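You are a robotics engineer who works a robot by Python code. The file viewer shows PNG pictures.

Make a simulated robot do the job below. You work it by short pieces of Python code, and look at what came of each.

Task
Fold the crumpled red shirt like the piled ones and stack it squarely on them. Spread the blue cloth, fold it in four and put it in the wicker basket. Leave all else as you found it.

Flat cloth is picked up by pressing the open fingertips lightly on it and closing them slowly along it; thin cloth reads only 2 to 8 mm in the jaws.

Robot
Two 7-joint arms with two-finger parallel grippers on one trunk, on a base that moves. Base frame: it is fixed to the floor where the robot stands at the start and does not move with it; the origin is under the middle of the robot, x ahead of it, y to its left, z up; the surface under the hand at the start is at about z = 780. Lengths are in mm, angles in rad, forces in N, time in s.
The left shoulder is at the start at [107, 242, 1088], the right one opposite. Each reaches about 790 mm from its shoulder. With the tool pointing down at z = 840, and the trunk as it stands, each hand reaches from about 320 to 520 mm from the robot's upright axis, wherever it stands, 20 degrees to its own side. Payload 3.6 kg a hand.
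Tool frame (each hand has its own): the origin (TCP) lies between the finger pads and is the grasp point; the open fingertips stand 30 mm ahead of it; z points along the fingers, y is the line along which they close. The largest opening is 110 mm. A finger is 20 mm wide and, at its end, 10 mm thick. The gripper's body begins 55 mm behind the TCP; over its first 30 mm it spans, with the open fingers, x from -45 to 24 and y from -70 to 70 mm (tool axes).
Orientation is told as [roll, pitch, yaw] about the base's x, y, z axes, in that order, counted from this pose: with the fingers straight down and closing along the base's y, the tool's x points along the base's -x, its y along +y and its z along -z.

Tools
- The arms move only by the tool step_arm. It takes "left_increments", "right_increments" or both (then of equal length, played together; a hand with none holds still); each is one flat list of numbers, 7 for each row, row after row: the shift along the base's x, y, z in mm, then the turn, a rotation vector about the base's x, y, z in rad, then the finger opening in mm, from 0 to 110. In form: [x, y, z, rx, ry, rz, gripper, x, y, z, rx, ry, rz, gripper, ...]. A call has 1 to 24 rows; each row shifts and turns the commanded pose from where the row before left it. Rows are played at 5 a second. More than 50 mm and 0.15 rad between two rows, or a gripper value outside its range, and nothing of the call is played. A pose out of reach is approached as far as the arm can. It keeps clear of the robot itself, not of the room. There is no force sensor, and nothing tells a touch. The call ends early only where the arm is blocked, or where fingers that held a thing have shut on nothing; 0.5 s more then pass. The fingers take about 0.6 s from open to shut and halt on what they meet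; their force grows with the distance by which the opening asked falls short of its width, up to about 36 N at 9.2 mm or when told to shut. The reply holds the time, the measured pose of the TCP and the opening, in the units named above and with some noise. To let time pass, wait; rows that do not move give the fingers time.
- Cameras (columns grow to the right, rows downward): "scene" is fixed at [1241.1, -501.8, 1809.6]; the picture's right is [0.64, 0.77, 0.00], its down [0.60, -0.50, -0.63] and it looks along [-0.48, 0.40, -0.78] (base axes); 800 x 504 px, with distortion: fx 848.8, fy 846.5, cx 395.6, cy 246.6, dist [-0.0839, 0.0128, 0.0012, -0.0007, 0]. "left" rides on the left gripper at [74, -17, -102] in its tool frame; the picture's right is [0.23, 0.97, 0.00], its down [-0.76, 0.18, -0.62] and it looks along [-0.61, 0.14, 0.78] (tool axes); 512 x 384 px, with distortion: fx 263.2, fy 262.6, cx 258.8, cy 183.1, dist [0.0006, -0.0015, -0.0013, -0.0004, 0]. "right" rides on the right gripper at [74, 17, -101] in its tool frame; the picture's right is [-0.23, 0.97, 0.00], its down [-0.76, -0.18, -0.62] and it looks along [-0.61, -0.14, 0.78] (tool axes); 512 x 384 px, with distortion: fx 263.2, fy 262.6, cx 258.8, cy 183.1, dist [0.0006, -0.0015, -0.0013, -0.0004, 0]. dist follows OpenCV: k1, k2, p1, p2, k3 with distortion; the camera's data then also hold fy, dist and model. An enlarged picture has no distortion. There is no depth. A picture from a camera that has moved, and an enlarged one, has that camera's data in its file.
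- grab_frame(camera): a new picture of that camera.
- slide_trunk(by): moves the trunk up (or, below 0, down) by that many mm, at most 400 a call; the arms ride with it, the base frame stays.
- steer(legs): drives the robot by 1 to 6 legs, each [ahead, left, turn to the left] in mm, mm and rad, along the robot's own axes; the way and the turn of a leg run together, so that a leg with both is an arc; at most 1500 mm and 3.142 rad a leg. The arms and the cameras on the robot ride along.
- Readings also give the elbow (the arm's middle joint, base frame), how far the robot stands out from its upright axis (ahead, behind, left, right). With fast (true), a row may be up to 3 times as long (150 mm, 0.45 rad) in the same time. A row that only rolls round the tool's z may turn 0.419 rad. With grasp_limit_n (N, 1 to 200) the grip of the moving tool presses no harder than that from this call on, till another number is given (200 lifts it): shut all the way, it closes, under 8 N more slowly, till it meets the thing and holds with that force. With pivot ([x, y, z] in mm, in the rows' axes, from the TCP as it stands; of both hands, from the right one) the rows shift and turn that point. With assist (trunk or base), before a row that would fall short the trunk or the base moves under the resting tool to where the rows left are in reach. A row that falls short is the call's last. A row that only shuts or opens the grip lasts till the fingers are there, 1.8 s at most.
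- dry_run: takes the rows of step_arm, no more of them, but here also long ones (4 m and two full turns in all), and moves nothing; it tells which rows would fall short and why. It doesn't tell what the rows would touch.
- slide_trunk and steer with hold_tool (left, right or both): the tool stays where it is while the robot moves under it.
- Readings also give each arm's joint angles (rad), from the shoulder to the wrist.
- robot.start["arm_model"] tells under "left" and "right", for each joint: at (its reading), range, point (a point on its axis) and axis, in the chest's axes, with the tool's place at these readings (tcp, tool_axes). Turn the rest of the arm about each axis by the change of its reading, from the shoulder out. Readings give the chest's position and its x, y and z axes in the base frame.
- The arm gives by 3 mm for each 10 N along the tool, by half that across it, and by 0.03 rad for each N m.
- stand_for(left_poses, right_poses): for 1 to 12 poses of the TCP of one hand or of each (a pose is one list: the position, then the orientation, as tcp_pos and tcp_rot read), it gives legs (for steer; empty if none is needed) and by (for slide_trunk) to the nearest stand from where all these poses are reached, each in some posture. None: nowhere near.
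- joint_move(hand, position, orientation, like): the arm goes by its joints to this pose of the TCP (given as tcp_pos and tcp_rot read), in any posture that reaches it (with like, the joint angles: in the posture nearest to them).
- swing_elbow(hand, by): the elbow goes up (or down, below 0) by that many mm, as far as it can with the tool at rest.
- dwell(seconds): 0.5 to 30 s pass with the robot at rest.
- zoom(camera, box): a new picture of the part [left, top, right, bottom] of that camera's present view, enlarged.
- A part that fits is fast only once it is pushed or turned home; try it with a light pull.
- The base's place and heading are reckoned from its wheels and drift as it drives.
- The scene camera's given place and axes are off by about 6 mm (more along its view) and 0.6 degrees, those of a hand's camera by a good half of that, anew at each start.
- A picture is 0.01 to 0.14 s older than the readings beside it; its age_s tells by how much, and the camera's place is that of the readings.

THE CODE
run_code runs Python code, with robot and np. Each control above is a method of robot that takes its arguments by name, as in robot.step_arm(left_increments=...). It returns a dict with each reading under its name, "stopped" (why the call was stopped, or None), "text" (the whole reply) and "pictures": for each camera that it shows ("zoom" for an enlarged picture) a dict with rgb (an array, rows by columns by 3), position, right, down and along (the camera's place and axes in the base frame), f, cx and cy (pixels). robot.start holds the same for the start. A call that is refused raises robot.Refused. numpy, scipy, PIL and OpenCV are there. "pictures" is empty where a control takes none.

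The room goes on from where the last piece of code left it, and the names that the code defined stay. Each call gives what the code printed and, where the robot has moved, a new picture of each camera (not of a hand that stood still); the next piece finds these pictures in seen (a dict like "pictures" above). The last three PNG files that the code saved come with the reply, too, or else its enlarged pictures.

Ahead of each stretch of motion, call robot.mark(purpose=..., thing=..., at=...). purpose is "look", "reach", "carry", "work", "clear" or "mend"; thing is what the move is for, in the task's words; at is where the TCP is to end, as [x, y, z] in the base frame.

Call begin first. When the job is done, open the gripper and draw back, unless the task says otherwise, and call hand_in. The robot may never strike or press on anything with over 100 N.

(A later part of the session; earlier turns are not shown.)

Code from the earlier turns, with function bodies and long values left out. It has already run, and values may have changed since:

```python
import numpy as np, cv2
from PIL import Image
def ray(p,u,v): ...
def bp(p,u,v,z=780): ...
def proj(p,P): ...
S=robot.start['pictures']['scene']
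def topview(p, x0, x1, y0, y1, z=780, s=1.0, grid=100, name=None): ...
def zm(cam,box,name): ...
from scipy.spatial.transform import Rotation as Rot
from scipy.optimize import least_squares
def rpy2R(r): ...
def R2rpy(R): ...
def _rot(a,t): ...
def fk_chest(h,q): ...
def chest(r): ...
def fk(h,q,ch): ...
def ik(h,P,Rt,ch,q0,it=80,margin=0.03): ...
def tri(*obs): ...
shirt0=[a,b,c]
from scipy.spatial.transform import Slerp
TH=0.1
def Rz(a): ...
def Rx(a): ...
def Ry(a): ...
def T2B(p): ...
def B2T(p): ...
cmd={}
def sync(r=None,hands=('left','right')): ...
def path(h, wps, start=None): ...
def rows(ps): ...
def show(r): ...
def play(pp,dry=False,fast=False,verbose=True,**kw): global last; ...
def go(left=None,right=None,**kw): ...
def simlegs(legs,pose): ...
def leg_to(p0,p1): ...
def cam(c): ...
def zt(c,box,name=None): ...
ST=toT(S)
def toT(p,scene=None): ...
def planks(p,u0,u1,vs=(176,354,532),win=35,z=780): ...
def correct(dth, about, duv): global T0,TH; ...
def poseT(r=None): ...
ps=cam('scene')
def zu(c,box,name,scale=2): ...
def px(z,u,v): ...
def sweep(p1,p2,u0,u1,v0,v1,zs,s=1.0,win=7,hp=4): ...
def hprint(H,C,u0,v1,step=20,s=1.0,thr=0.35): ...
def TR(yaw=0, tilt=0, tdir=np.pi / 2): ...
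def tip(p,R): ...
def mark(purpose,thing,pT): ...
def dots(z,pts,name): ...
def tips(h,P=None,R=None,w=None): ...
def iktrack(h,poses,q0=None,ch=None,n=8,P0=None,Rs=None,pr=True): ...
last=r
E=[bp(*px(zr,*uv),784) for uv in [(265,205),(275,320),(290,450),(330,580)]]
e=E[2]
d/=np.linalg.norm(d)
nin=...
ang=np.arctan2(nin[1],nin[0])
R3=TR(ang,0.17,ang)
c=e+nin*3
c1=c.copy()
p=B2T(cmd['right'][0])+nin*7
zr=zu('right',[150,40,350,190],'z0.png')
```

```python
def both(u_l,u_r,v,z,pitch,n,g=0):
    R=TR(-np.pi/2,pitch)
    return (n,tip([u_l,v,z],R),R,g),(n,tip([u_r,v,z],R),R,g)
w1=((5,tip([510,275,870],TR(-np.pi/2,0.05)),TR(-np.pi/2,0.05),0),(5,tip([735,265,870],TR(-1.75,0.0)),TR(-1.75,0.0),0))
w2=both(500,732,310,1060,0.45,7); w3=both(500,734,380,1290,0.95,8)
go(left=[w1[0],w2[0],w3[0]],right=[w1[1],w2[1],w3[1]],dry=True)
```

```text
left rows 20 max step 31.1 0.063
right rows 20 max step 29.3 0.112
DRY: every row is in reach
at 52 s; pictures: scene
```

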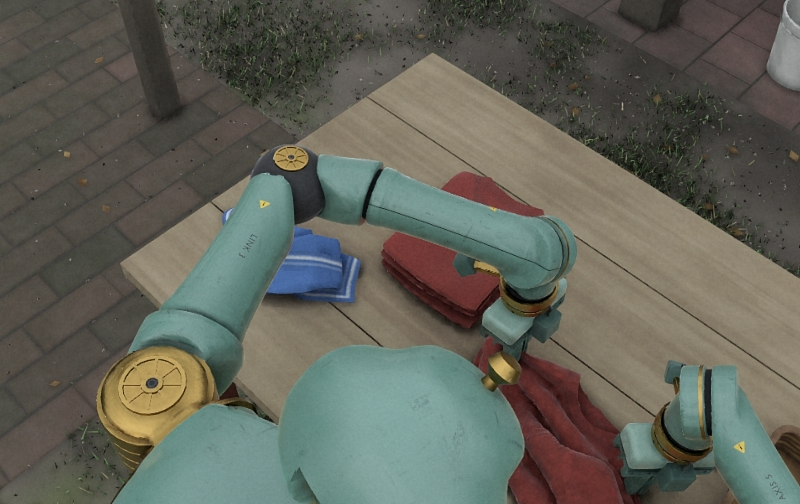

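```python
mark('work','crumpled red shirt (lift by the shoulders to unfold)',[617,356,1307])
go(left=[w1[0],w2[0],w3[0]],right=[w1[1],w2[1],w3[1]])
zs=zu('scene',[400,60,800,440],'z2.png',1.5)
```

```text
t=56.9 stopped=None
 left: T[ 500.3  354.1 1307.6] cmdT[ 500.   355.6 1307.5] w=2.9 q=[ 2.43  0.49 -1.34  1.45  1.91 -1.95 -0.01] elbowT=[ 287.   85. 1259.]
 right: T[ 734.4  354.8 1307.7] cmdT[ 734.   355.6 1307.5] w=2.0 q=[ 2.47  0.31 -1.4   1.35 -2.5   1.94 -1.19] elbowT=[ 963.   92. 1277.]
at 57 s; pictures: scene, right, left, z2.png
```

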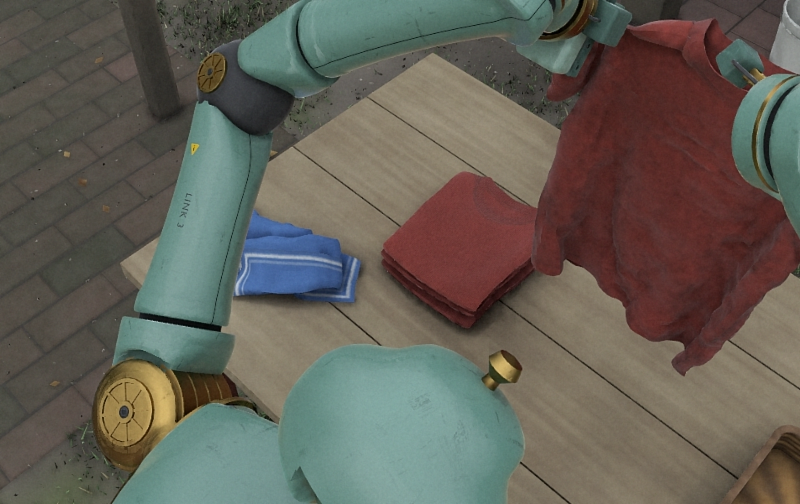

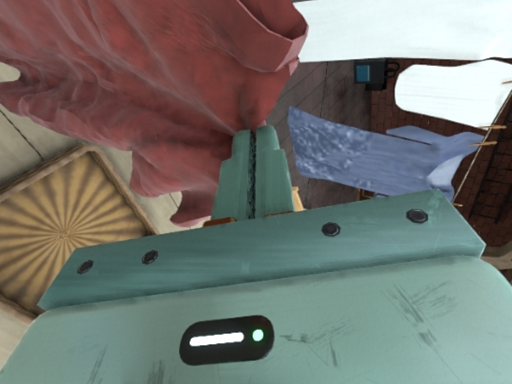

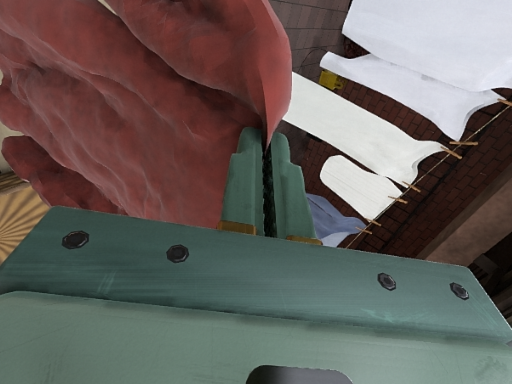

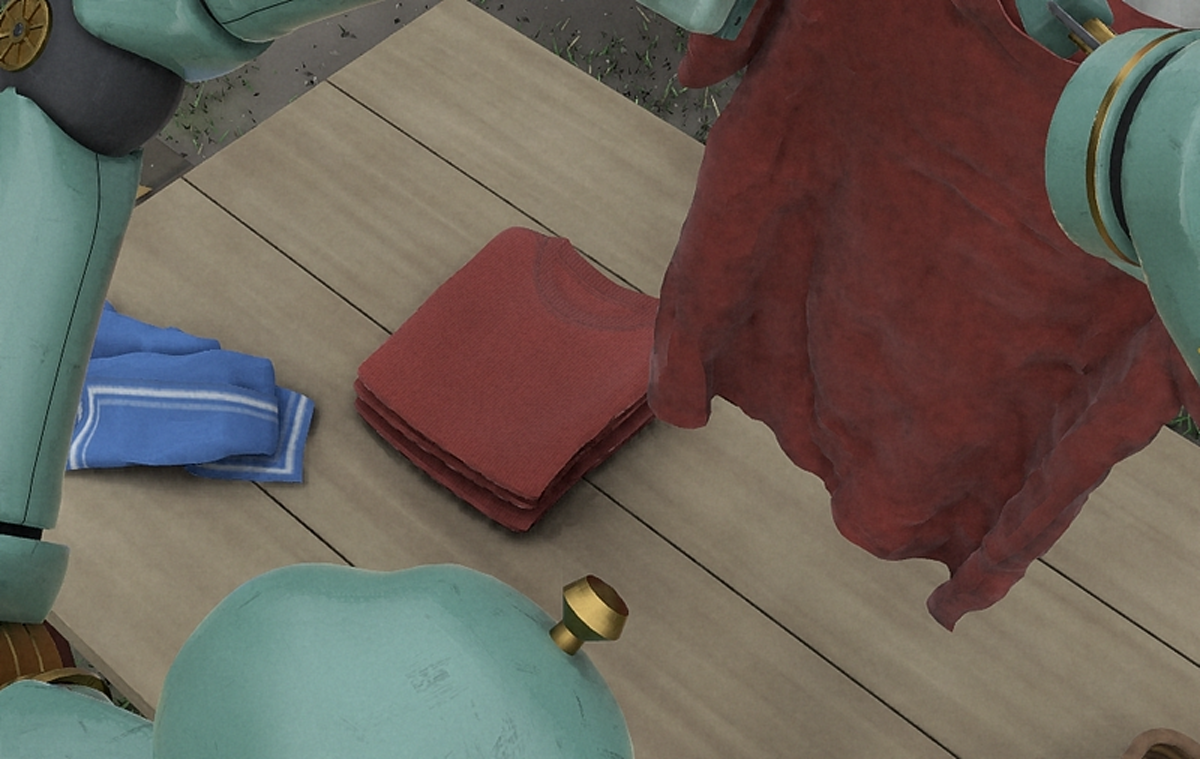

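```python
def adj(p,x):
    q=dict(p); R=Rot.from_rotvec(x[3:6]).as_matrix(); q['position']=np.array(p['position'])+x[:3]
    for k in ('right','down','along'): q[k]=R@np.array(p[k])
    return q
sh=[toT(s_,True) for s_ in shirt0]
zf=zu('scene',[580,0,700,90],'z0.png',1.5)
corr=[(sh[2],683,177,[718.4,268.9,833.9]),(sh[2],652,421,[746,242.6,782]),(sh[0],120,321,[543,198,785]),(ST,355,302,[281,201,781])]
lines=[]
for v0,vt in [(175.2,175.5),(353.9,349.5),(532.6,523.5)]:
    for u in (50,400,750):
        sl={175.2:-0.0013,353.9:-0.0022,532.6:-0.0029}[v0]
        lines.append((proj(ST,[u,v0+sl*(u-430),780])[0],vt))
def res(x):
    r=[]
    for p,u,v,P in corr:
        q=adj(p,x); r+=list((proj(q,P)[0]-[u,v])/p['f']*1200/3)
    q=adj(ST,x)
    for uv,vt in lines: r.append((bp(q,*uv)[1]-vt)/1.0)
    return np.r_[r,x[:3]/15,x[3:]/0.02]
sol=least_squares(res,np.zeros(6),x_scale=[10,10,10,.01,.01,.01]); XS=sol.x; print(XS.round(3),res(XS).round(1))
_toT=toT
def toT(p,scene=None):
    sc=abs(p['position'][2]-1809.6)<0.2
    q=_toT(p,scene)
    return adj(q,XS) if sc else q
SC=toT(S)
zf=zu('scene',[580,0,700,90],'z0.png',1.5); dots(zf,tips('left'),'z0.png')
ps=cam('scene')
def frontview(p,u0,u1,z0,z1,v,name,s=1.5):
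    M=np.array([[1,0,0],[0,0,1],[0,-1,0.]]); q=dict(p)
    for k in ('position','right','down','along'): q[k]=M@np.array(p[k])
    return topview(q,u0,u1,z0,z1,z=-v,s=s,grid=50,name=name)
frontview(ps,350,900,760,1350,375,'t0.png')
topview(SC,200,520,230,560,z=822,s=2.5,grid=20,name='t1.png')
```

```text
Traceback (most recent call last):
  File "code36", line 6, in <module>
    sh=[toT(s_,True) for s_ in shirt0]
        ~~~^^^^^^^^^
  File "code11", line 7, in toT
    q=dict(p); q['position']=Rz(-th)@(np.array(p['position'])-t0)
TypeError: 'numpy.float64' object is not iterable
at 57 s; pictures: none, as the robot has not moved
```

```python
sh={0:toT(robot.zoom(camera='scene',box=[475,350,595,440])['pictures']['zoom'],True),2:toT(robot.zoom(camera='scene',box=[510,415,660,504])['pictures']['zoom'],True)}
corr=[(sh[2],683,177,[718.4,268.9,833.9]),(sh[2],652,421,[746,242.6,782]),(sh[0],120,321,[543,198,785]),(ST,355,302,[281,201,781])]
lines=[]
for v0,vt in [(175.2,175.5),(353.9,349.5),(532.6,523.5)]:
    for u in (50,400,750):
        sl={175.2:-0.0013,353.9:-0.0022,532.6:-0.0029}[v0]
        lines.append((proj(ST,[u,v0+sl*(u-430),780])[0],vt))
def res(x):
    r=[]
    for p,u,v,P in corr:
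        q=adj(p,x); r+=list((proj(q,P)[0]-[u,v])/p['f']*1200/3)
    q=adj(ST,x)
    for uv,vt in lines: r.append((bp(q,*uv)[1]-vt)/1.0)
    return np.r_[r,x[:3]/15,x[3:]/0.02]
sol=least_squares(res,np.zeros(6),x_scale=[10,10,10,.01,.01,.01]); XS=sol.x; print(XS.round(3),res(XS).round(1))
_toT=toT
def toT(p,scene=None):
    sc=abs(p['position'][2]-1809.6)<0.2
    q=_toT(p,scene)
    return adj(q,XS) if sc else q
SC=toT(S)
zf=zu('scene',[580,0,700,90],'z0.png',1.5); dots(zf,tips('left'),'z0.png')
ps=cam('scene')
def frontview(p,u0,u1,z0,z1,v,name,s=1.5):
    M=np.array([[1,0,0],[0,0,1],[0,-1,0.]]); q=dict(p)
    for k in ('position','right','down','along'): q[k]=M@np.array(p[k])
    return topview(q,u0,u1,z0,z1,z=-v,s=s,grid=50,name=name)
frontview(ps,350,900,760,1350,375,'t0.png')
topview(SC,200,520,230,560,z=822,s=2.5,grid=20,name='t1.png')
```

```text
[-2.2309e+01  2.0730e+01 -1.2734e+01 -1.2000e-02  3.0000e-03  4.0000e-03] [-1.4 -0.1  0.2 -0.   1.3  2.1 -1.3 -1.3 -0.9 -0.4 -0.   0.2  0.2  0.1
  0.5  0.1 -0.4 -1.5  1.4 -0.8 -0.6  0.1  0.2]
at 59 s; pictures: z0.png, t0.png, t1.png
```

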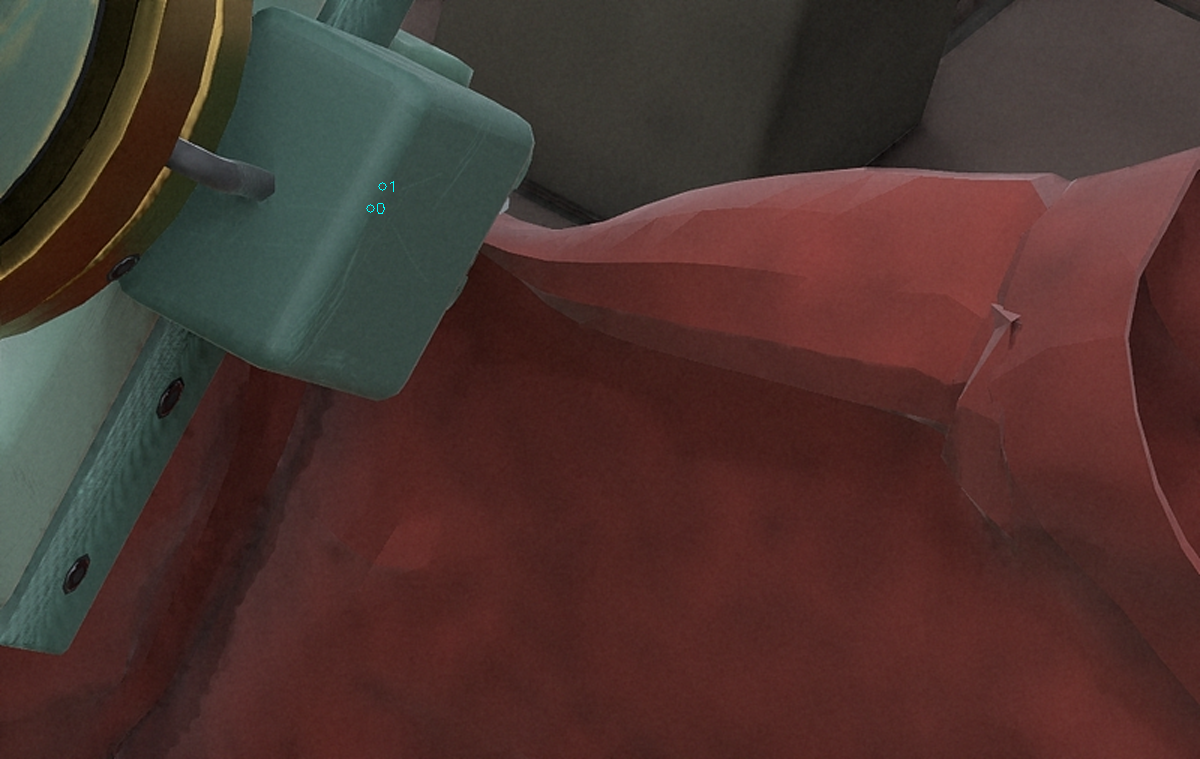

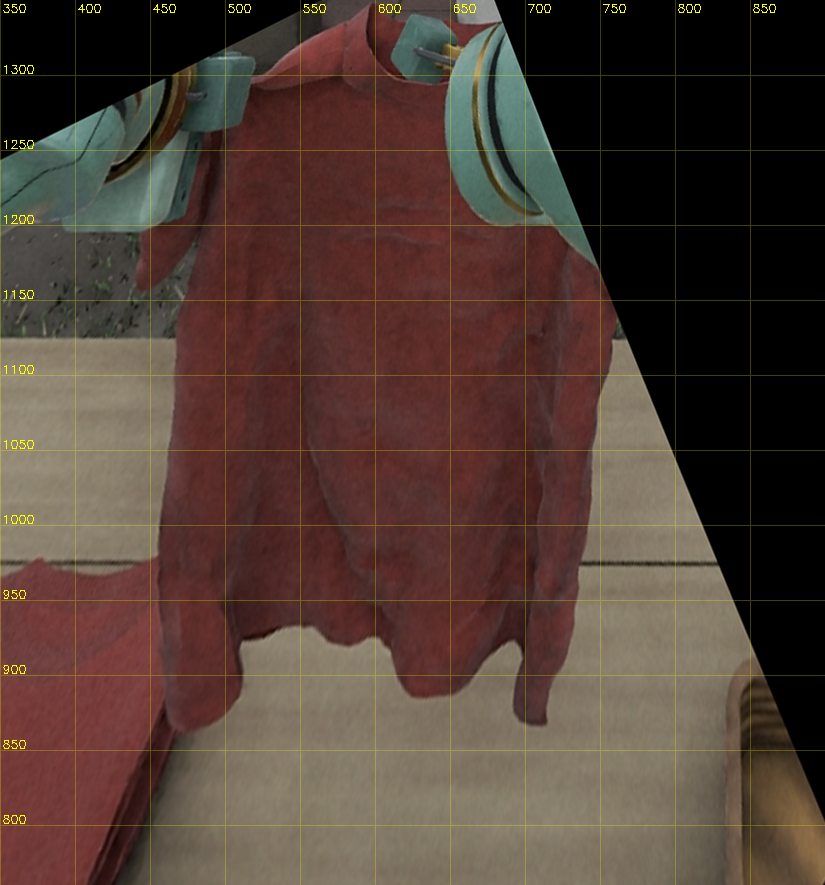

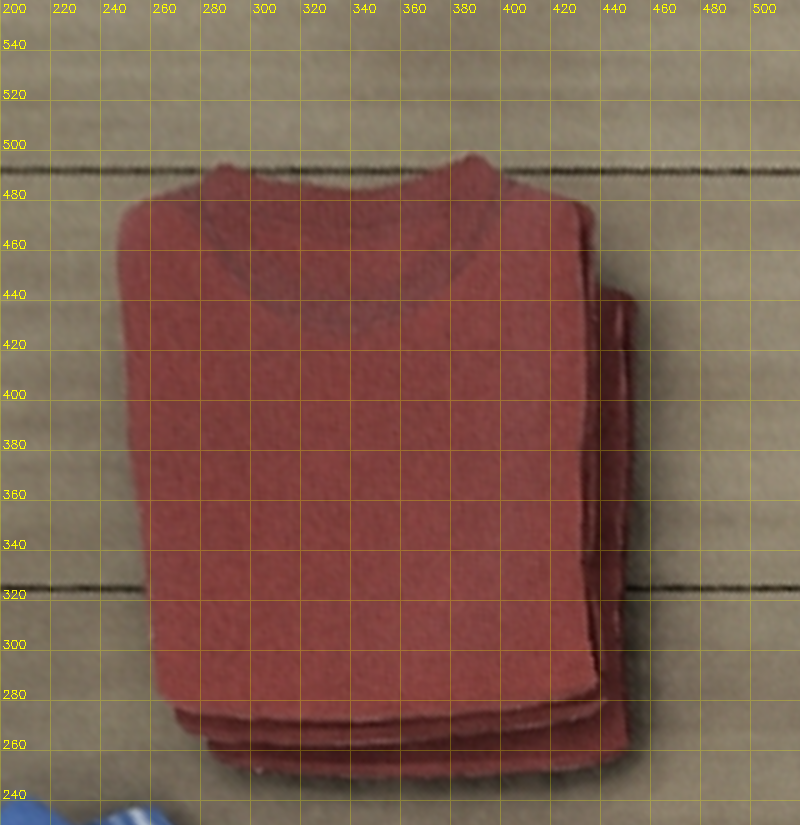

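```python
def both2(ul,ur,v,z,pitch,n,tw=0,g=0):
    Rl=Rz(-tw)@TR(-np.pi/2,pitch); Rr=Rz(tw)@TR(-np.pi/2,pitch)
    return (n,tip([ul,v,z],Rl),Rl,g),(n,tip([ur,v,z],Rr),Rr,g)
W=[both2(493,728,520,1235,1.2,6,0.1),both2(492,728,440,1140,1.0,3,0.1),both2(492,728,300,990,0.65,5,0.1),both2(492,728,160,850,0.25,5,0.05),both2(492,728,90,805,0.03,3),both2(492,728,50,790,-0.08,3)]
Wl=[w[0] for w in W]; Wr=[w[1] for w in W]
iktrack('left',[(w[1],w[2]) for w in Wl]); iktrack('right',[(w[1],w[2]) for w in Wr])
r=go(left=Wl,right=Wr,dry=True)
```

```text
left [ 490.  492. 1246.] err [0.01 0.  ] q [ 2.11  0.46 -1.28  1.26  1.28 -1.33 -0.44] elbow [ 296.  130. 1180.]
left [ 489.  415. 1156.] err [0.19 0.  ] q [ 2.05  0.65 -1.34  1.69  1.46 -1.58 -0.14] elbow [ 245.  110. 1157.]
left [ 490.  282. 1014.] err [0. 0.] q [ 1.99  0.81 -1.5   2.17  1.71 -1.77  0.26] elbow [ 203.   84. 1132.]
left [492. 153. 879.] err [0.01 0.  ] q [ 1.84  0.82 -1.71  2.42  1.8  -1.78  0.56] elbow [ 202.   87. 1091.]
left [492.  89. 835.] err [0.14 0.  ] q [ 1.75  0.8  -1.78  2.47  1.85 -1.74  0.66] elbow [ 206.   89. 1067.]
left [492.  52. 820.] err [4.81 0.01] q [ 1.81  0.76 -1.92  2.48  1.85 -1.61  0.64] elbow [ 214.   97. 1076.]
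right [ 731.  492. 1246.] err [0.02 0.  ] q [ 2.14  0.26 -1.32  1.15 -2.68  1.36 -1.1 ] elbow [ 946.  143. 1192.]
right [ 731.  415. 1156.] err [0.22 0.  ] q [ 2.09  0.43 -1.4   1.59 -2.68  1.63 -0.97] elbow [ 996.  135. 1174.]
right [ 730.  282. 1014.] err [0. 0.] q [ 1.98  0.53 -1.49  2.06 -2.62  1.89 -0.75] elbow [1027.  131. 1137.]
right [728. 153. 879.] err [0. 0.] q [ 1.72  0.5  -1.58  2.29 -2.57  1.99 -0.5 ] elbow [1018.  138. 1061.]
right [728.  89. 835.] err [0.14 0.  ] q [ 1.57  0.49 -1.59  2.33 -2.52  2.   -0.4 ] elbow [1013.  132. 1016.]
right [728.  52. 820.] err [0.04 0.  ] q [ 1.49  0.48 -1.59  2.36 -2.49  2.   -0.36] elbow [1011.  127.  994.]
left rows 25 max step 48.5 0.081
right rows 25 max step 48.5 0.081
DRY: every row is in reach
at 59 s; pictures: scene
```

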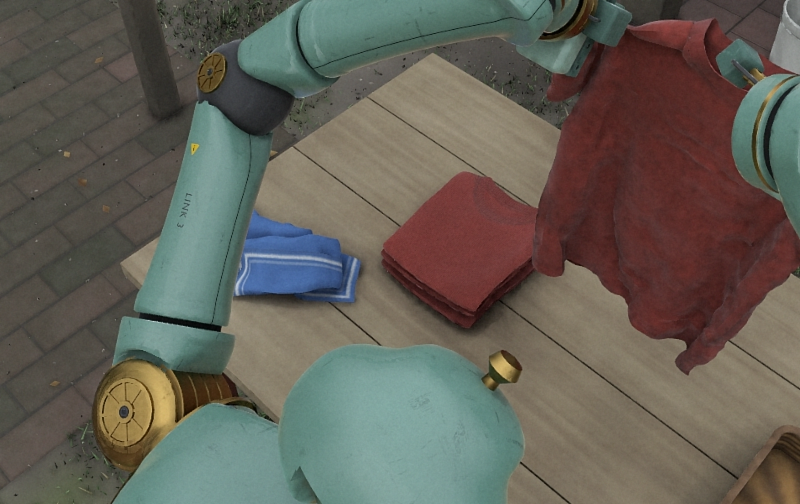

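```python
W[0]=both2(493,728,520,1235,1.2,5,0.1); W[-1]=both2(492,728,58,792,-0.06,3)
mark('work','crumpled red shirt (lay it flat, face down)',[610,58,822])
go(left=[w[0] for w in W],right=[w[1] for w in W])
zs=zu('scene',[440,220,800,504],'z2.png',1.5)
ps=cam('scene'); topview(ps,380,900,0,560,z=785,s=2,grid=50,name='t0.png')
```

```text
left rows 24 max step 53.2 0.081
Traceback (most recent call last):
  File "code39", line 4, in <module>
    go(left=[w[0] for w in W],right=[w[1] for w in W])
    ~~^^^^^^^^^^^^^^^^^^^^^^^^^^^^^^^^^^^^^^^^^^^^^^^^
  File "code8", line 66, in go
    return play(pp,**kw)
  File "code8", line 47, in play
    if not dry: assert m<=(150 if fast else 50) and a<=(0.45 if fast else 0.15)
                       ^^^^^^^^^^^^^^^^^^^^^^^^^^^^^^^^^^^^^^^^^^^^^^^^^^^^^^^^
AssertionError
at 59 s; pictures: none, as the robot has not moved
```

```python
def dense(h,wps,k=10):
    return path(h,[(n*k,p,R,g) for n,p,R,g in wps])
def flow(left=None,right=None,v=42,w=0.13,ease=True,**kw):
    D={h:dense(h,x) for h,x in (('left',left),('right',right)) if x}
    n=max(len(d) for d in D.values())
    for h in D: D[h]=D[h]+[D[h][-1]]*(n-len(D[h]))
    ds=np.zeros(n-1)
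    for h in D:
        r_=rows(D[h]); g=np.abs(np.diff([p[2] for p in D[h]]))
        ds=np.maximum(ds,np.maximum(np.maximum(np.linalg.norm(r_[:,:3],axis=1)/v,np.linalg.norm(r_[:,3:6],axis=1)/w),g/30))
    s=np.r_[0,np.cumsum(ds+1e-6)]
    N=max(2,int(np.ceil(s[-1]+(1.2 if ease else 0))))
    wts=np.ones(N)
    if ease and N>2: wts[0]=0.5; wts[-1]=0.35
    sk=np.r_[0,np.cumsum(wts)]/wts.sum()*s[-1]
    t=np.interp(sk,s,np.arange(n)); pp={}
    for h in D:
        P=np.array([p[0] for p in D[h]]); G=np.array([p[2] for p in D[h]]); Rs=Slerp(np.arange(n),Rot.from_matrix(np.array([p[1] for p in D[h]])))(t).as_matrix()
        pp[h]=[[np.array([np.interp(x,np.arange(n),P[:,j]) for j in range(3)]),Rs[i],float(np.interp(x,np.arange(n),G))] for i,x in enumerate(t)]
    return play(pp,**kw)
mark('work','crumpled red shirt (lay it flat, face down)',[610,58,822])
flow(left=[w[0] for w in W],right=[w[1] for w in W],v=38)
zs=zu('scene',[440,220,800,504],'z2.png',1.5)
ps=cam('scene'); topview(ps,380,900,0,560,z=785,s=2,grid=50,name='t0.png')
```

```text
t=64.4 stopped=None
 left: T[492.3  58.4 822.3] cmdT[492.   59.8 821.9] w=2.9 q=[ 1.73  0.79 -1.84  2.51  1.85 -1.7   0.69] elbowT=[ 208.   90. 1062.]
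 right: T[728.7  58.9 822.2] cmdT[728.   59.8 821.9] w=2.0 q=[ 1.61  0.48 -1.69  2.36 -2.4   1.86 -0.26] elbowT=[1011.  136. 1025.]
at 64 s; pictures: scene, right, left, z2.png, t0.png
```

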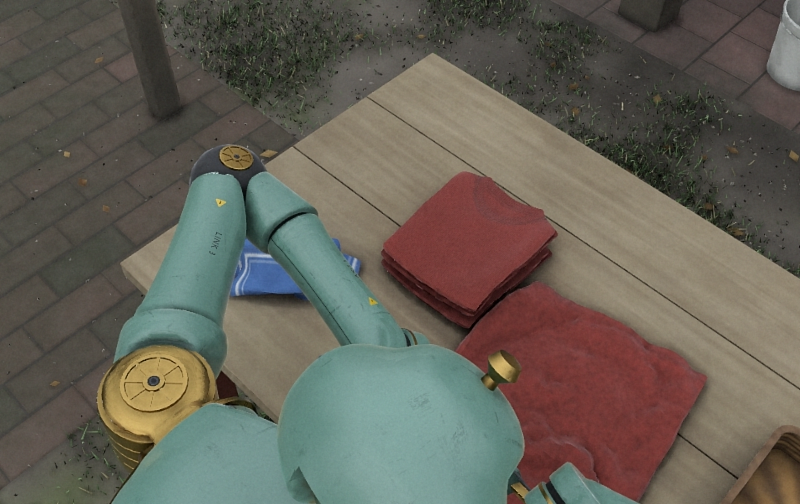

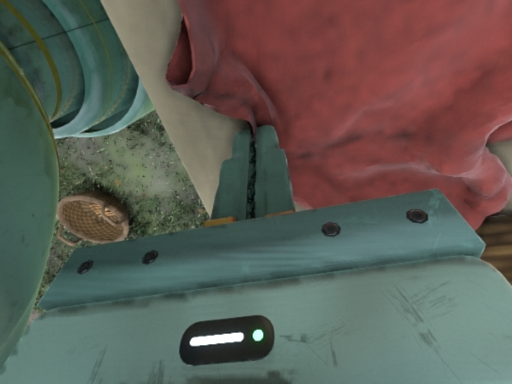

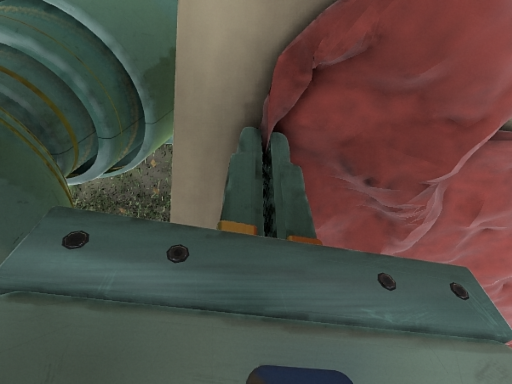

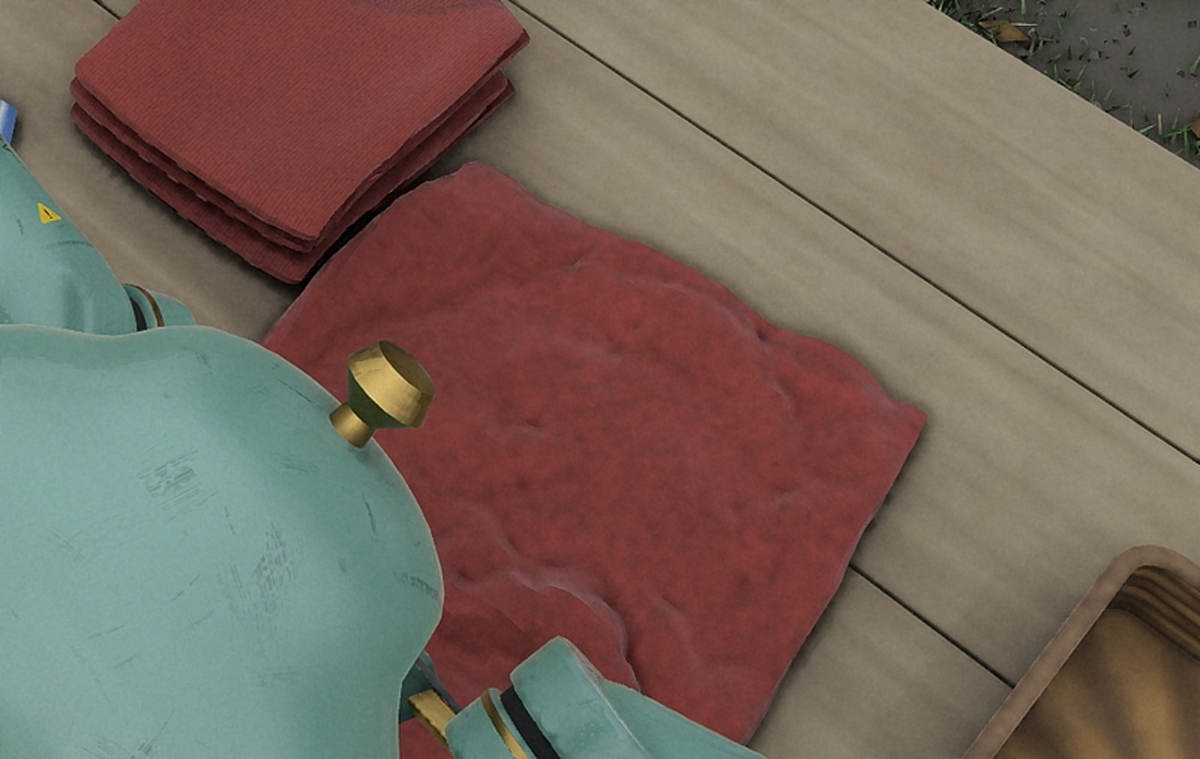

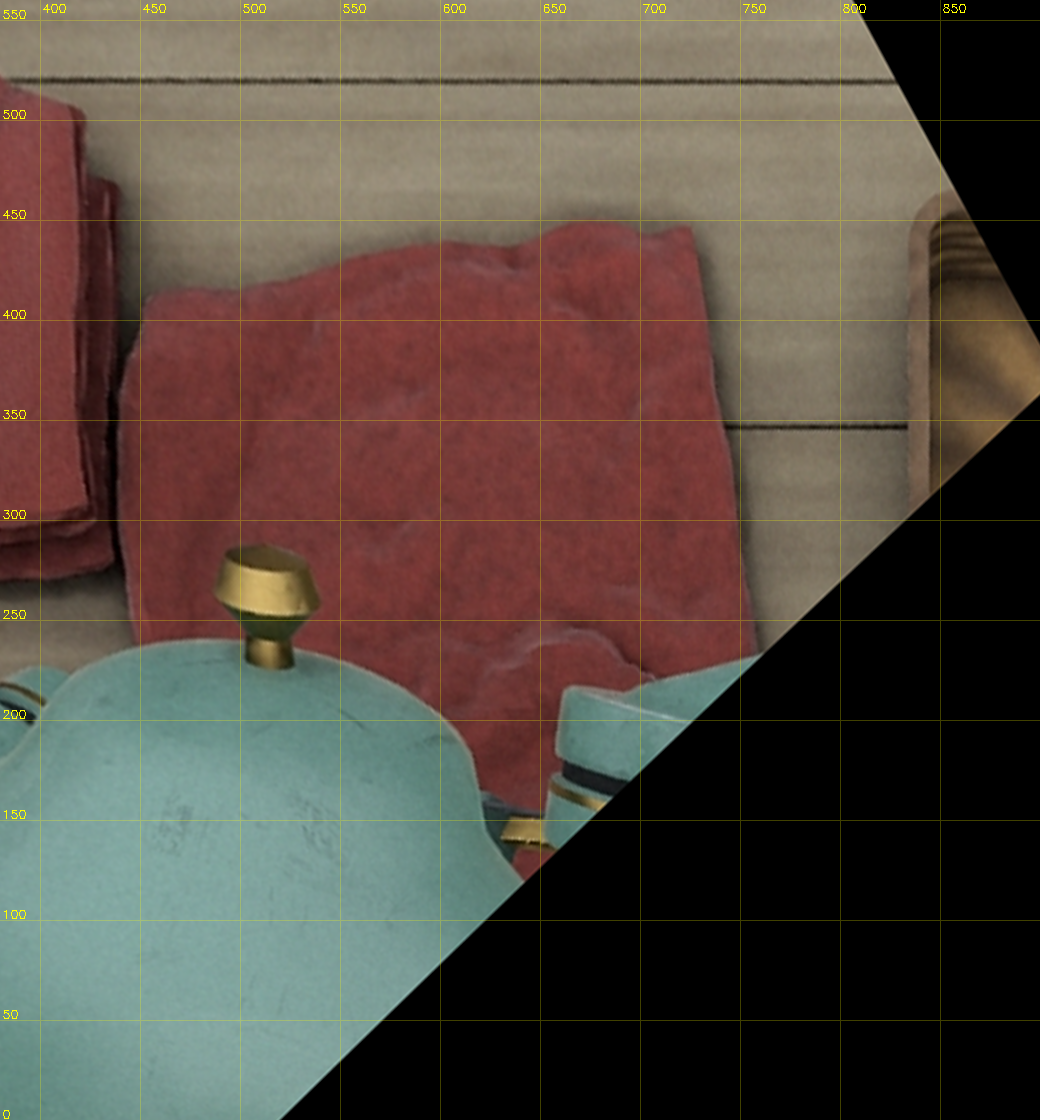

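```python
mark('clear','red shirt',[610,60,880])
Rl=TR(-np.pi/2,-0.06)
Wl=[(5,T2B([470,150,1010]),TR(-np.pi/2,0.0),70),(5,T2B([440,220,1120]),TR(-np.pi/2+0.15,0.08,0),100)]
Wr=[(5,T2B([760,130,1000]),TR(-np.pi/2+0.2,0.0),70),(5,T2B([770,150,1080]),TR(-0.9,0.0),100)]
go(left=[(1,tip([492,56,786],Rl),Rl,0),(2,tip([492,52,787],Rl),Rl,26),(2,tip([492,50,830],Rl),Rl,36)],right=[(1,tip([728,56,786],Rl),Rl,0),(2,tip([728,52,787],Rl),Rl,26),(2,tip([728,50,830],Rl),Rl,36)])
mark('reach','red shirt (sleeve and hem corner)',[600,220,1100])
flow(left=Wl,right=Wr)
pl=cam('left'); pr=cam('right')
topview(pl,340,920,-20,520,z=785,s=2,grid=50,name='t0.png'); topview(pr,340,920,-20,520,z=785,s=2,grid=50,name='t1.png')
```

```text
time: 65.6
left_tcp_pos: [857.4, -205.1, 816.5]
left_tcp_rot: [-0.061, -0.004, 0.148]
left_gripper_width: 31.0
left_joint angles: [1.71, 0.792, -1.843, 2.508, 1.822, -1.696, 0.688]
left_elbow: [571.1, -213.1, 1057.0]
left hand out of reach, approached as far as the arm can: row 4 (row 4: joint 4 at its end (1 is at the shoulder); short by 15.0 mm and 0.0 rad)
right_tcp_pos: [1091.4, -173.4, 830.2]
right_tcp_rot: [-0.056, 0.004, 0.147]
right_gripper_width: 31.4
right_joint angles: [1.616, 0.469, -1.677, 2.389, -2.384, 1.876, -0.241]
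right_elbow: [1356.0, -48.1, 1027.9]
left joints allow a turn about the tool's z of: [3.84, -2.269]
right joints allow a turn about the tool's z of: [3.665, -3.142]
trunk travel left (down, up): [-206.0, 557.0]
robot x, y, heading: [1059.6, -485.5, 1.718]
stands out: [460.0, 310.0, 510.0, 420.0]
chest position: [1047.1, -400.9, 1094.0]
chest axes: [[-0.1416, 0.9595, -0.2433], [-0.9893, -0.146, -0.0001], [-0.0356, 0.2407, 0.9699]]
t=65.6 stopped=None
 left: T[492.6  54.7 816.5] cmdT[492.6  54.7 816.5] w=31.0 q=[ 1.71  0.79 -1.84  2.51  1.82 -1.7   0.69] elbowT=[ 208.   89. 1057.]
 right: T[728.8  51.8 830.2] cmdT[728.8  51.8 830.2] w=31.4 q=[ 1.62  0.47 -1.68  2.39 -2.38  1.88 -0.24] elbowT=[1009.  137. 1028.]
t=69.0 stopped=None
 left: T[ 439.8  220.3 1118.7] cmdT[ 440.  220. 1120.] w=100.0 q=[ 2.59  0.78 -1.88  1.76  2.86 -2.03  0.2 ] elbowT=[ 211.   33. 1251.]
 right: T[ 770.2  150.2 1079.9] cmdT[ 770.  150. 1080.] w=100.4 q=[ 2.26  0.61 -1.45  2.02 -1.83  2.17 -1.52] elbowT=[1048.   97. 1210.]
at 69 s; pictures: scene, right, left, t0.png, t1.png
```

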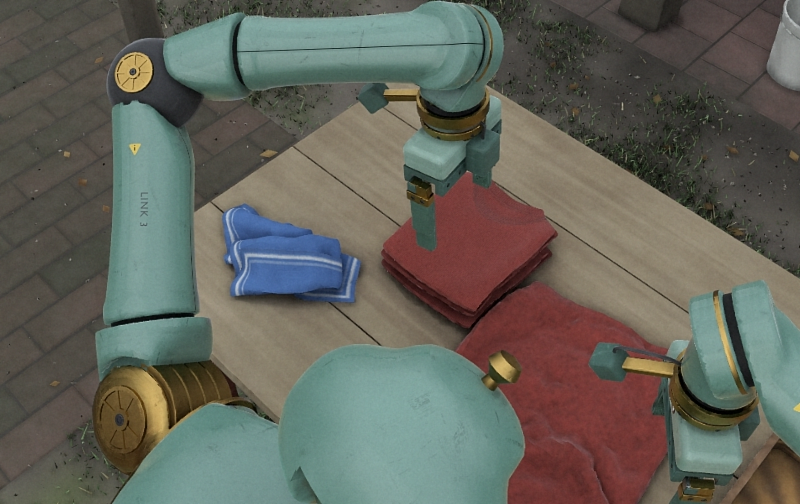

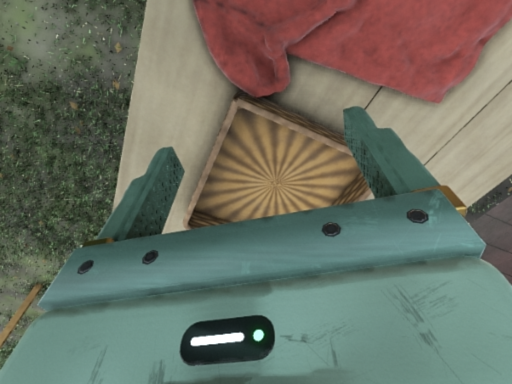

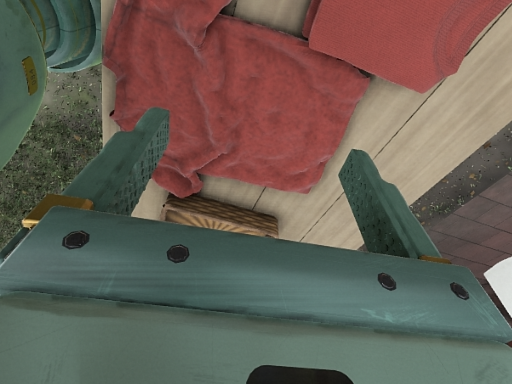

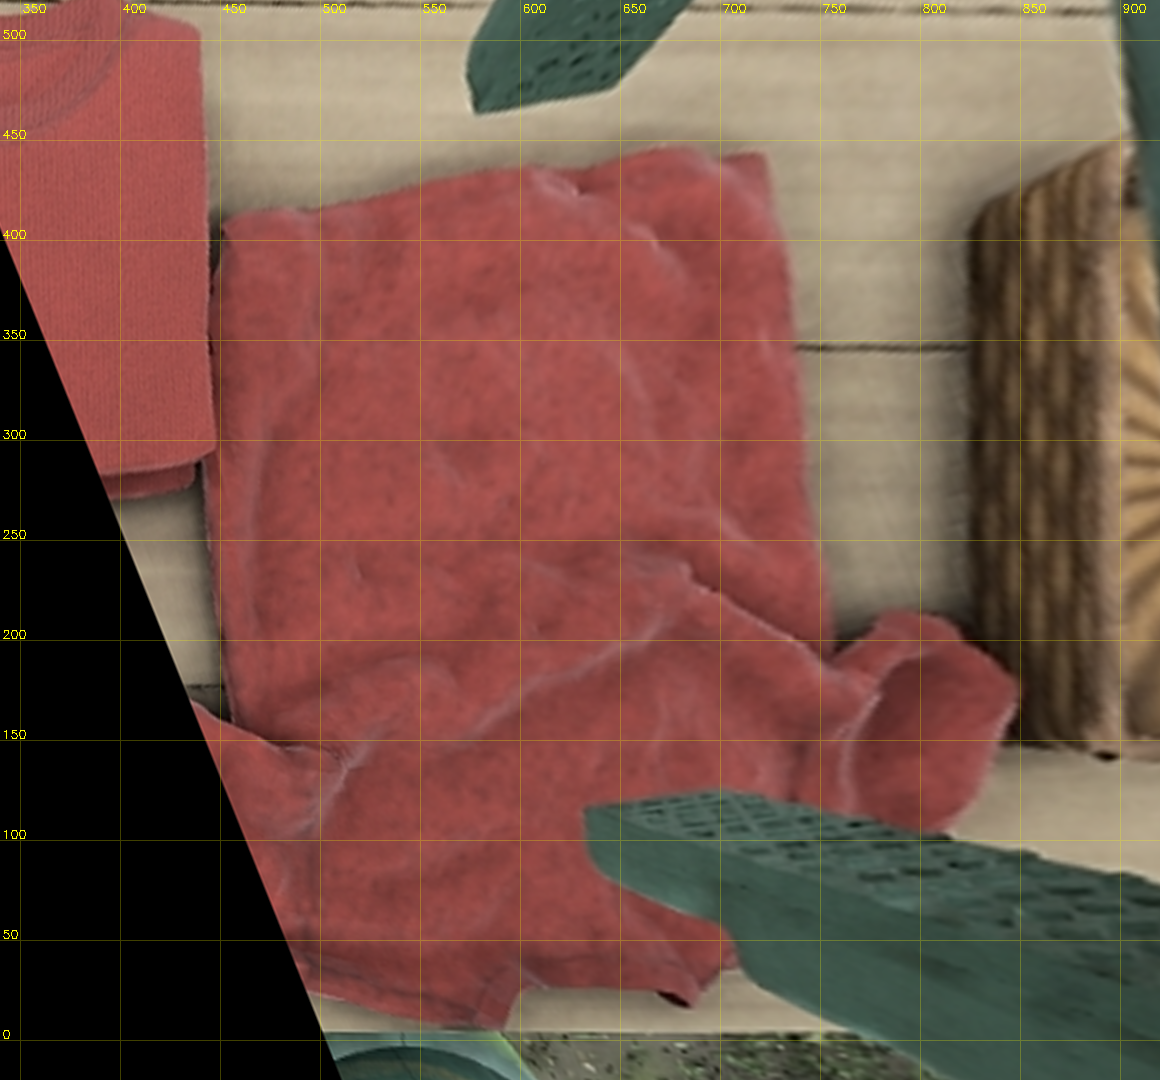

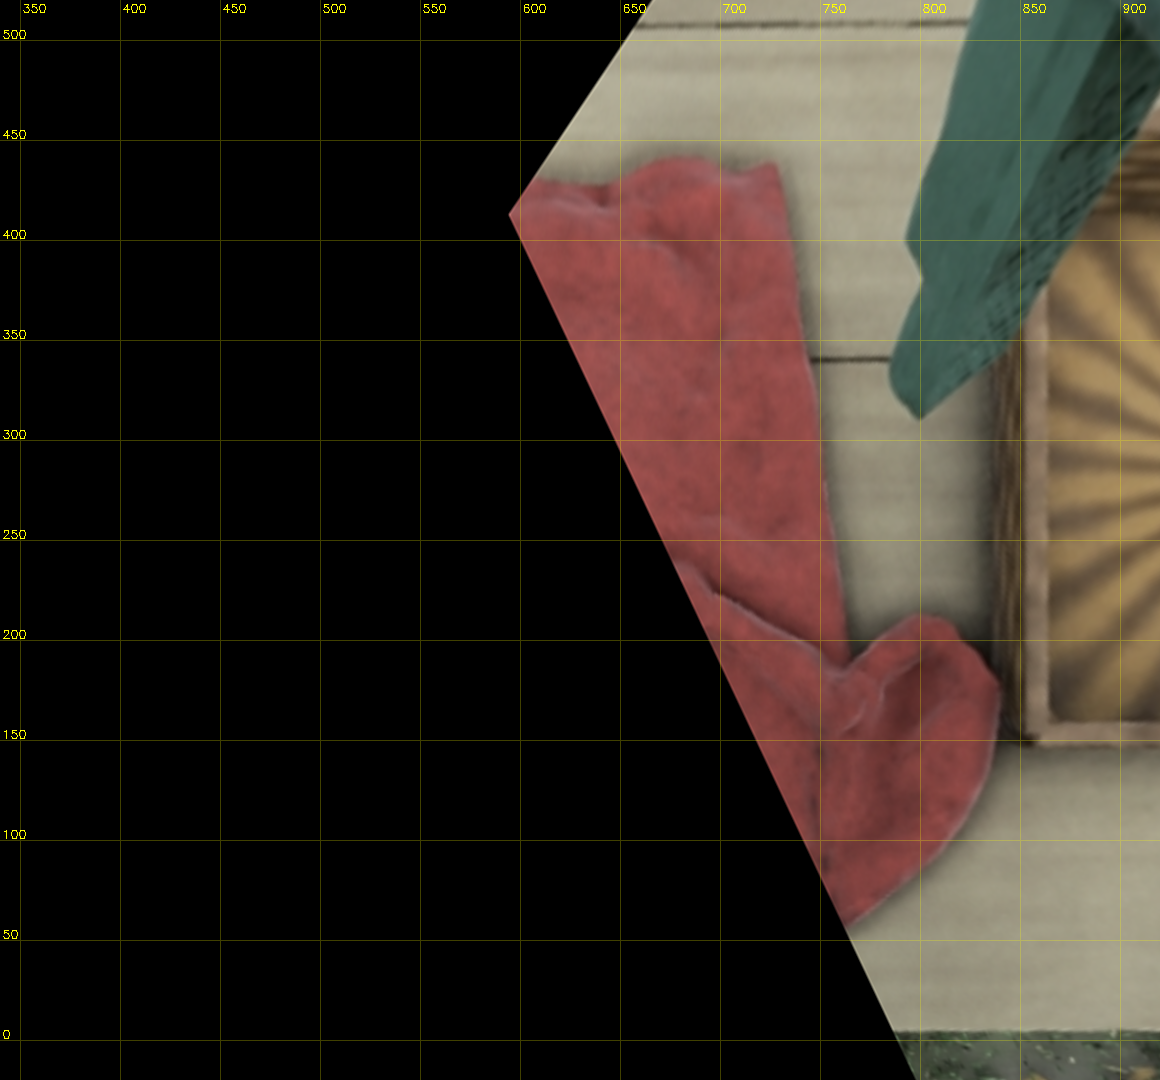

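```python
zr=zu('right',[190,0,340,112],'z0.png'); zl=zu('left',[140,140,240,215],'z1.png'); zr2=zu('right',[400,30,512,115],'z2.png')
print(tri((pr,439,101),(pl,307,192)))
```

```text
(array([726.16277971, 446.70891744, 773.56353104]), [np.float64(0.8), np.float64(0.8)])
at 69 s; pictures: z0.png, z1.png, z2.png
```

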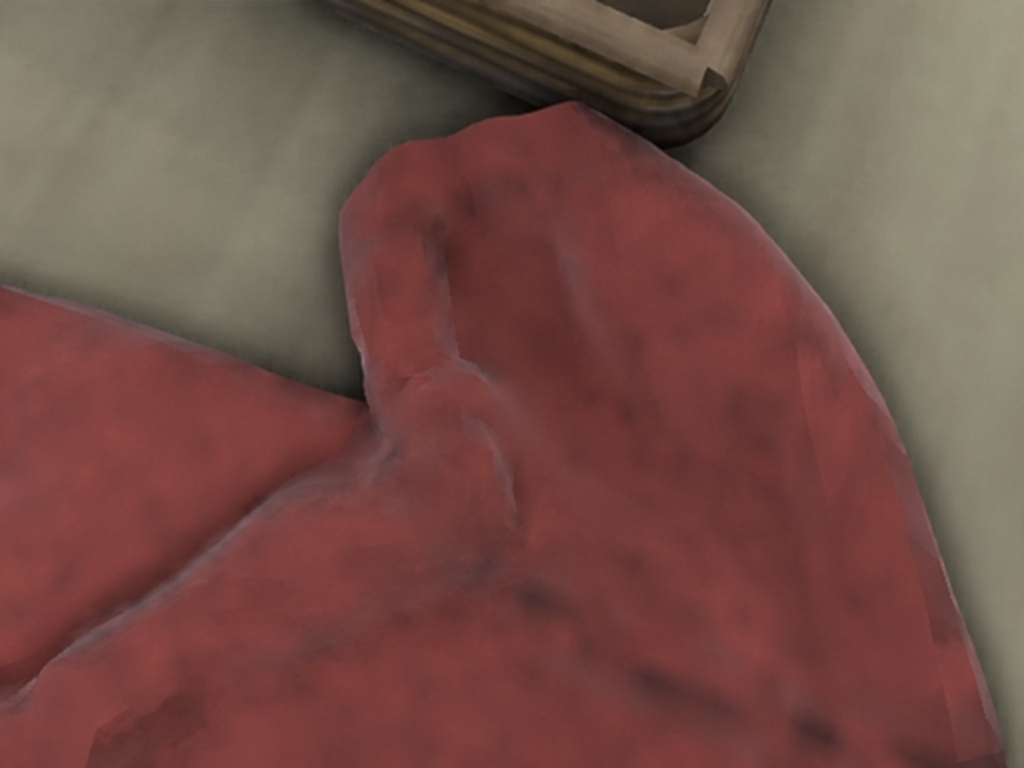

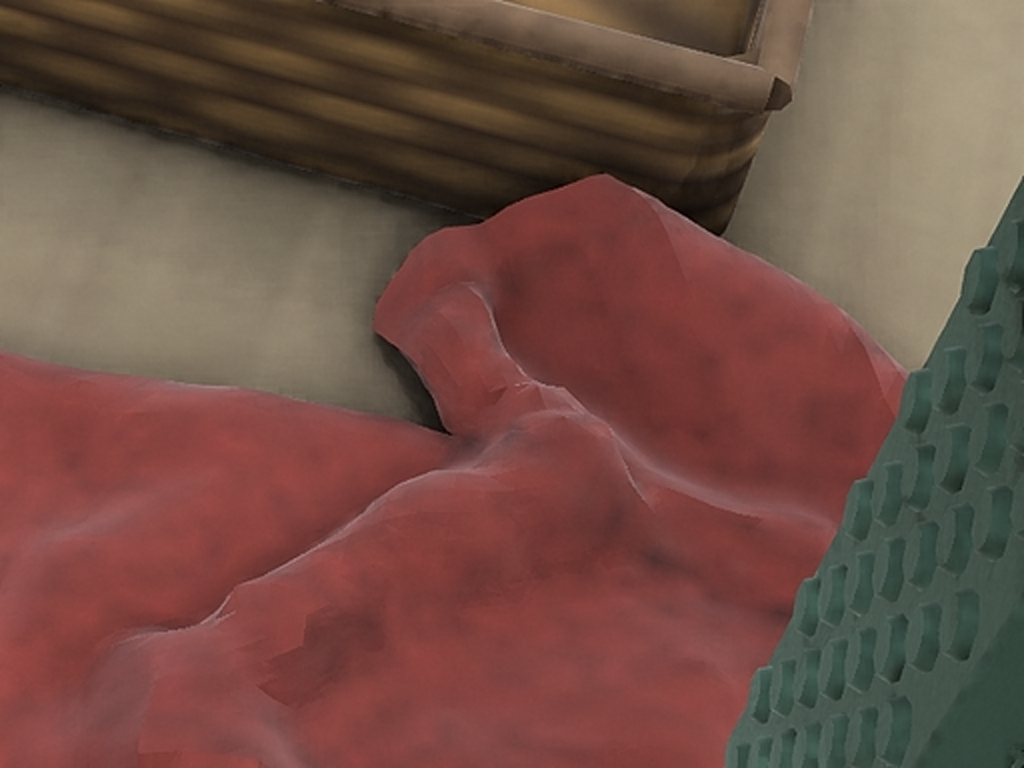

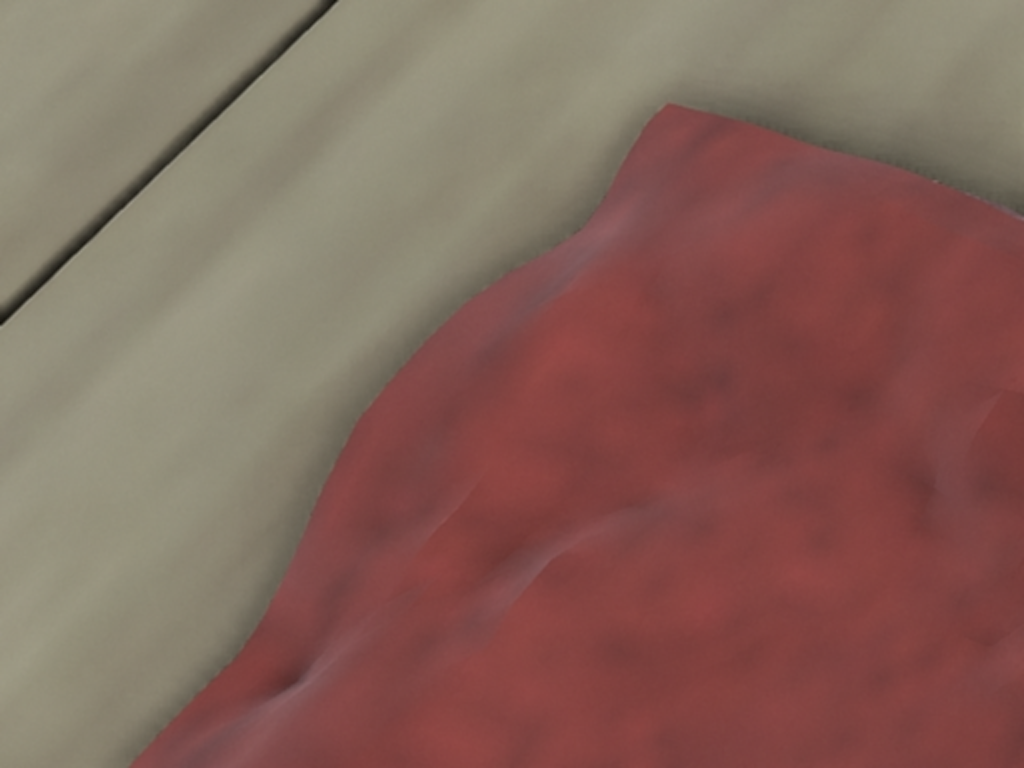

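```python
print('cuff tip',tri(px(zr,575,100),px(zl,603,175)),'armpit',tri(px(zr,372,402),px(zl,455,435)))
print('edge',[bp(*px(zr,*uv),788).round() for uv in [(690,172),(770,240),(830,315),(890,420),(940,545),(1000,740)]])
print('corner',bp(*px(zr2,668,104),783).round(),bp(*px(zr2,1020,215),783).round())
def chest_at(du,dv,dth):
    c,Rc=chest(last); x,y,th=last['robot x, y, heading']; b=np.array([x,y,0])
    return b+Rz(TH)@[du,dv,0]+Rz(dth)@(c-b),Rz(dth)@Rc
def try_stance(du,dv,dth,Lp,Rp):
    ch=chest_at(du,dv,dth); x,y,th=last['robot x, y, heading']; b=np.array([x,y,0]); out=[]
    for h,poses in (('left',Lp),('right',Rp)):
        if not poses: continue
        P0=b+Rz(TH)@[du,dv,0]+Rz(dth)@(cmd[h][0]-b)
        out.append(iktrack(h,poses,ch=ch,P0=P0,Rs=Rz(dth)@cmd[h][1]))
    return out
a_=0.11
Rf=TR(a_,0.1); Rn=TR(-0.35)
Lp=[(tip([720,425,781],Rf),Rf),(tip([670,420,845],Rf),Rf),(tip([612,414,795],Rf),Rf)]
Rp=[(tip([822,118,781],Rn),Rn),(tip([705,105,905],Rn),TR(0.1)),(tip([590,92,800],Rn),TR(0.4))]
for dth in (-0.3,-0.45):
    print(dth); try_stance(0,0,dth,Lp,Rp)
```

```text
cuff tip (array([836.80551153, 177.01086001, 796.38306193]), [np.float64(0.6), np.float64(0.6)]) armpit (array([768.57338763, 191.58186709, 773.62646932]), [np.float64(0.3), np.float64(0.3)])
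edge [array([836., 148., 788.]), array([830., 128., 788.]), array([821., 111., 788.]), array([807.,  93., 788.]), array([790.,  78., 788.]), array([765.,  59., 788.])]
corner [728. 441. 783.] [740. 372. 783.]
-0.3
left [720. 422. 811.] err [0.12 0.  ] q [ 1.95  0.15 -2.27  0.95  2.37 -1.25  1.43] elbow [ 521.  224. 1111.]
left [670. 417. 875.] err [0.14 0.  ] q [ 2.14  0.32 -2.29  1.21  2.39 -1.29  1.47] elbow [ 464.  222. 1166.]
left [612. 411. 825.] err [0.12 0.  ] q [ 2.1   0.47 -2.35  1.35  2.23 -1.15  1.43] elbow [ 419.  225. 1150.]
right [822. 118. 811.] err [0.02 0.  ] q [ 1.77  0.39 -1.82  2.04 -2.21  1.62 -1.9 ] elbow [1091.   34. 1068.]
right [705. 105. 935.] err [0.01 0.  ] q [ 2.01  0.05 -1.61  1.92 -1.95  1.78 -2.23] elbow [ 992.   74. 1148.]
right [590.  92. 830.] err [0.01 0.  ] q [ 1.82 -0.34 -1.79  1.61 -2.05  1.61 -2.37] elbow [ 872.   87. 1084.]
-0.45
left [720. 422. 811.] err [0.11 0.  ] q [ 2.04  0.42 -2.32  1.24  2.25 -1.17  1.55] elbow [ 509.  256. 1133.]
left [670. 417. 875.] err [0.17 0.  ] q [ 2.23  0.59 -2.35  1.44  2.27 -1.26  1.57] elbow [ 452.  246. 1178.]
left [612. 411. 825.] err [0.13 0.  ] q [ 2.19  0.73 -2.41  1.55  2.11 -1.14  1.53] elbow [ 408.  244. 1157.]
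right [822. 118. 811.] err [0.03 0.  ] q [ 1.78  0.19 -1.81  1.88 -2.16  1.6  -2.02] elbow [1079.    3. 1069.]
right [705. 105. 935.] err [0.01 0.  ] q [ 2.02 -0.12 -1.61  1.77 -1.93  1.77 -2.36] elbow [ 985.   36. 1150.]
right [590.  92. 830.] err [21.82  0.04] q [ 1.43 -0.37 -1.55  1.58 -2.64  2.08 -2.77] elbow [902.  31. 983.]
at 69 s; pictures: none, as the robot has not moved
```

```python
mark('reach','red shirt (right sleeve and hem corner)',[720,425,811])
ref_l=pl; ref_r=pr
r=robot.steer(legs=[[0,0,-0.3]]); last=r; sync(); print(r['stopped'],poseT(), r['text'][-60:])
pl=cam('left'); pr=cam('right')
print('left',planks(pl,400,1200,vs=(176,350,523))); print('right',planks(pr,400,1300,vs=(176,350,523)))
print('ref left',planks(ref_l,300,1200,vs=(176,350,523))); print('ref right',planks(ref_r,400,1300,vs=(176,350,523)))
Image.fromarray(np.hstack([topview(pl,560,920,-20,520,z=785,s=2,grid=50),topview(pr,700,1060,-20,520,z=785,s=2,grid=50)])).save('t0.png')
```

```text
None [ 651.12806682 -251.33753305    1.263     ] 2447], [-0.9875, 0.1576, -0.0005], [0.0381, 0.2417, 0.9696]]
left {350: (789, np.float64(350.6), np.float64(-0.0064), 15, np.float64(747.0), np.float64(831.0)), 523: (811, np.float64(522.8), np.float64(-0.0126), 70, np.float64(549.0), np.float64(1137.0))}
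right {176: (986, np.float64(164.4), np.float64(-0.0004), 15, np.float64(849.0), np.float64(1143.0)), 523: (1031, np.float64(510.8), np.float64(0.0048), 20, np.float64(951.0), np.float64(1089.0))}
ref left {350: (788, np.float64(348.0), np.float64(0.0021), 14, np.float64(749.0), np.float64(827.0)), 523: (673, np.float64(520.3), np.float64(-0.0112), 61, np.float64(431.0), np.float64(899.0))}
ref right {350: (845, np.float64(338.2), np.float64(-0.0632), 11, np.float64(747.0), np.float64(1053.0)), 523: (741, np.float64(512.9), np.float64(0.0086), 27, np.float64(663.0), np.float64(819.0))}
at 70 s; pictures: scene, right, left, t0.png
```

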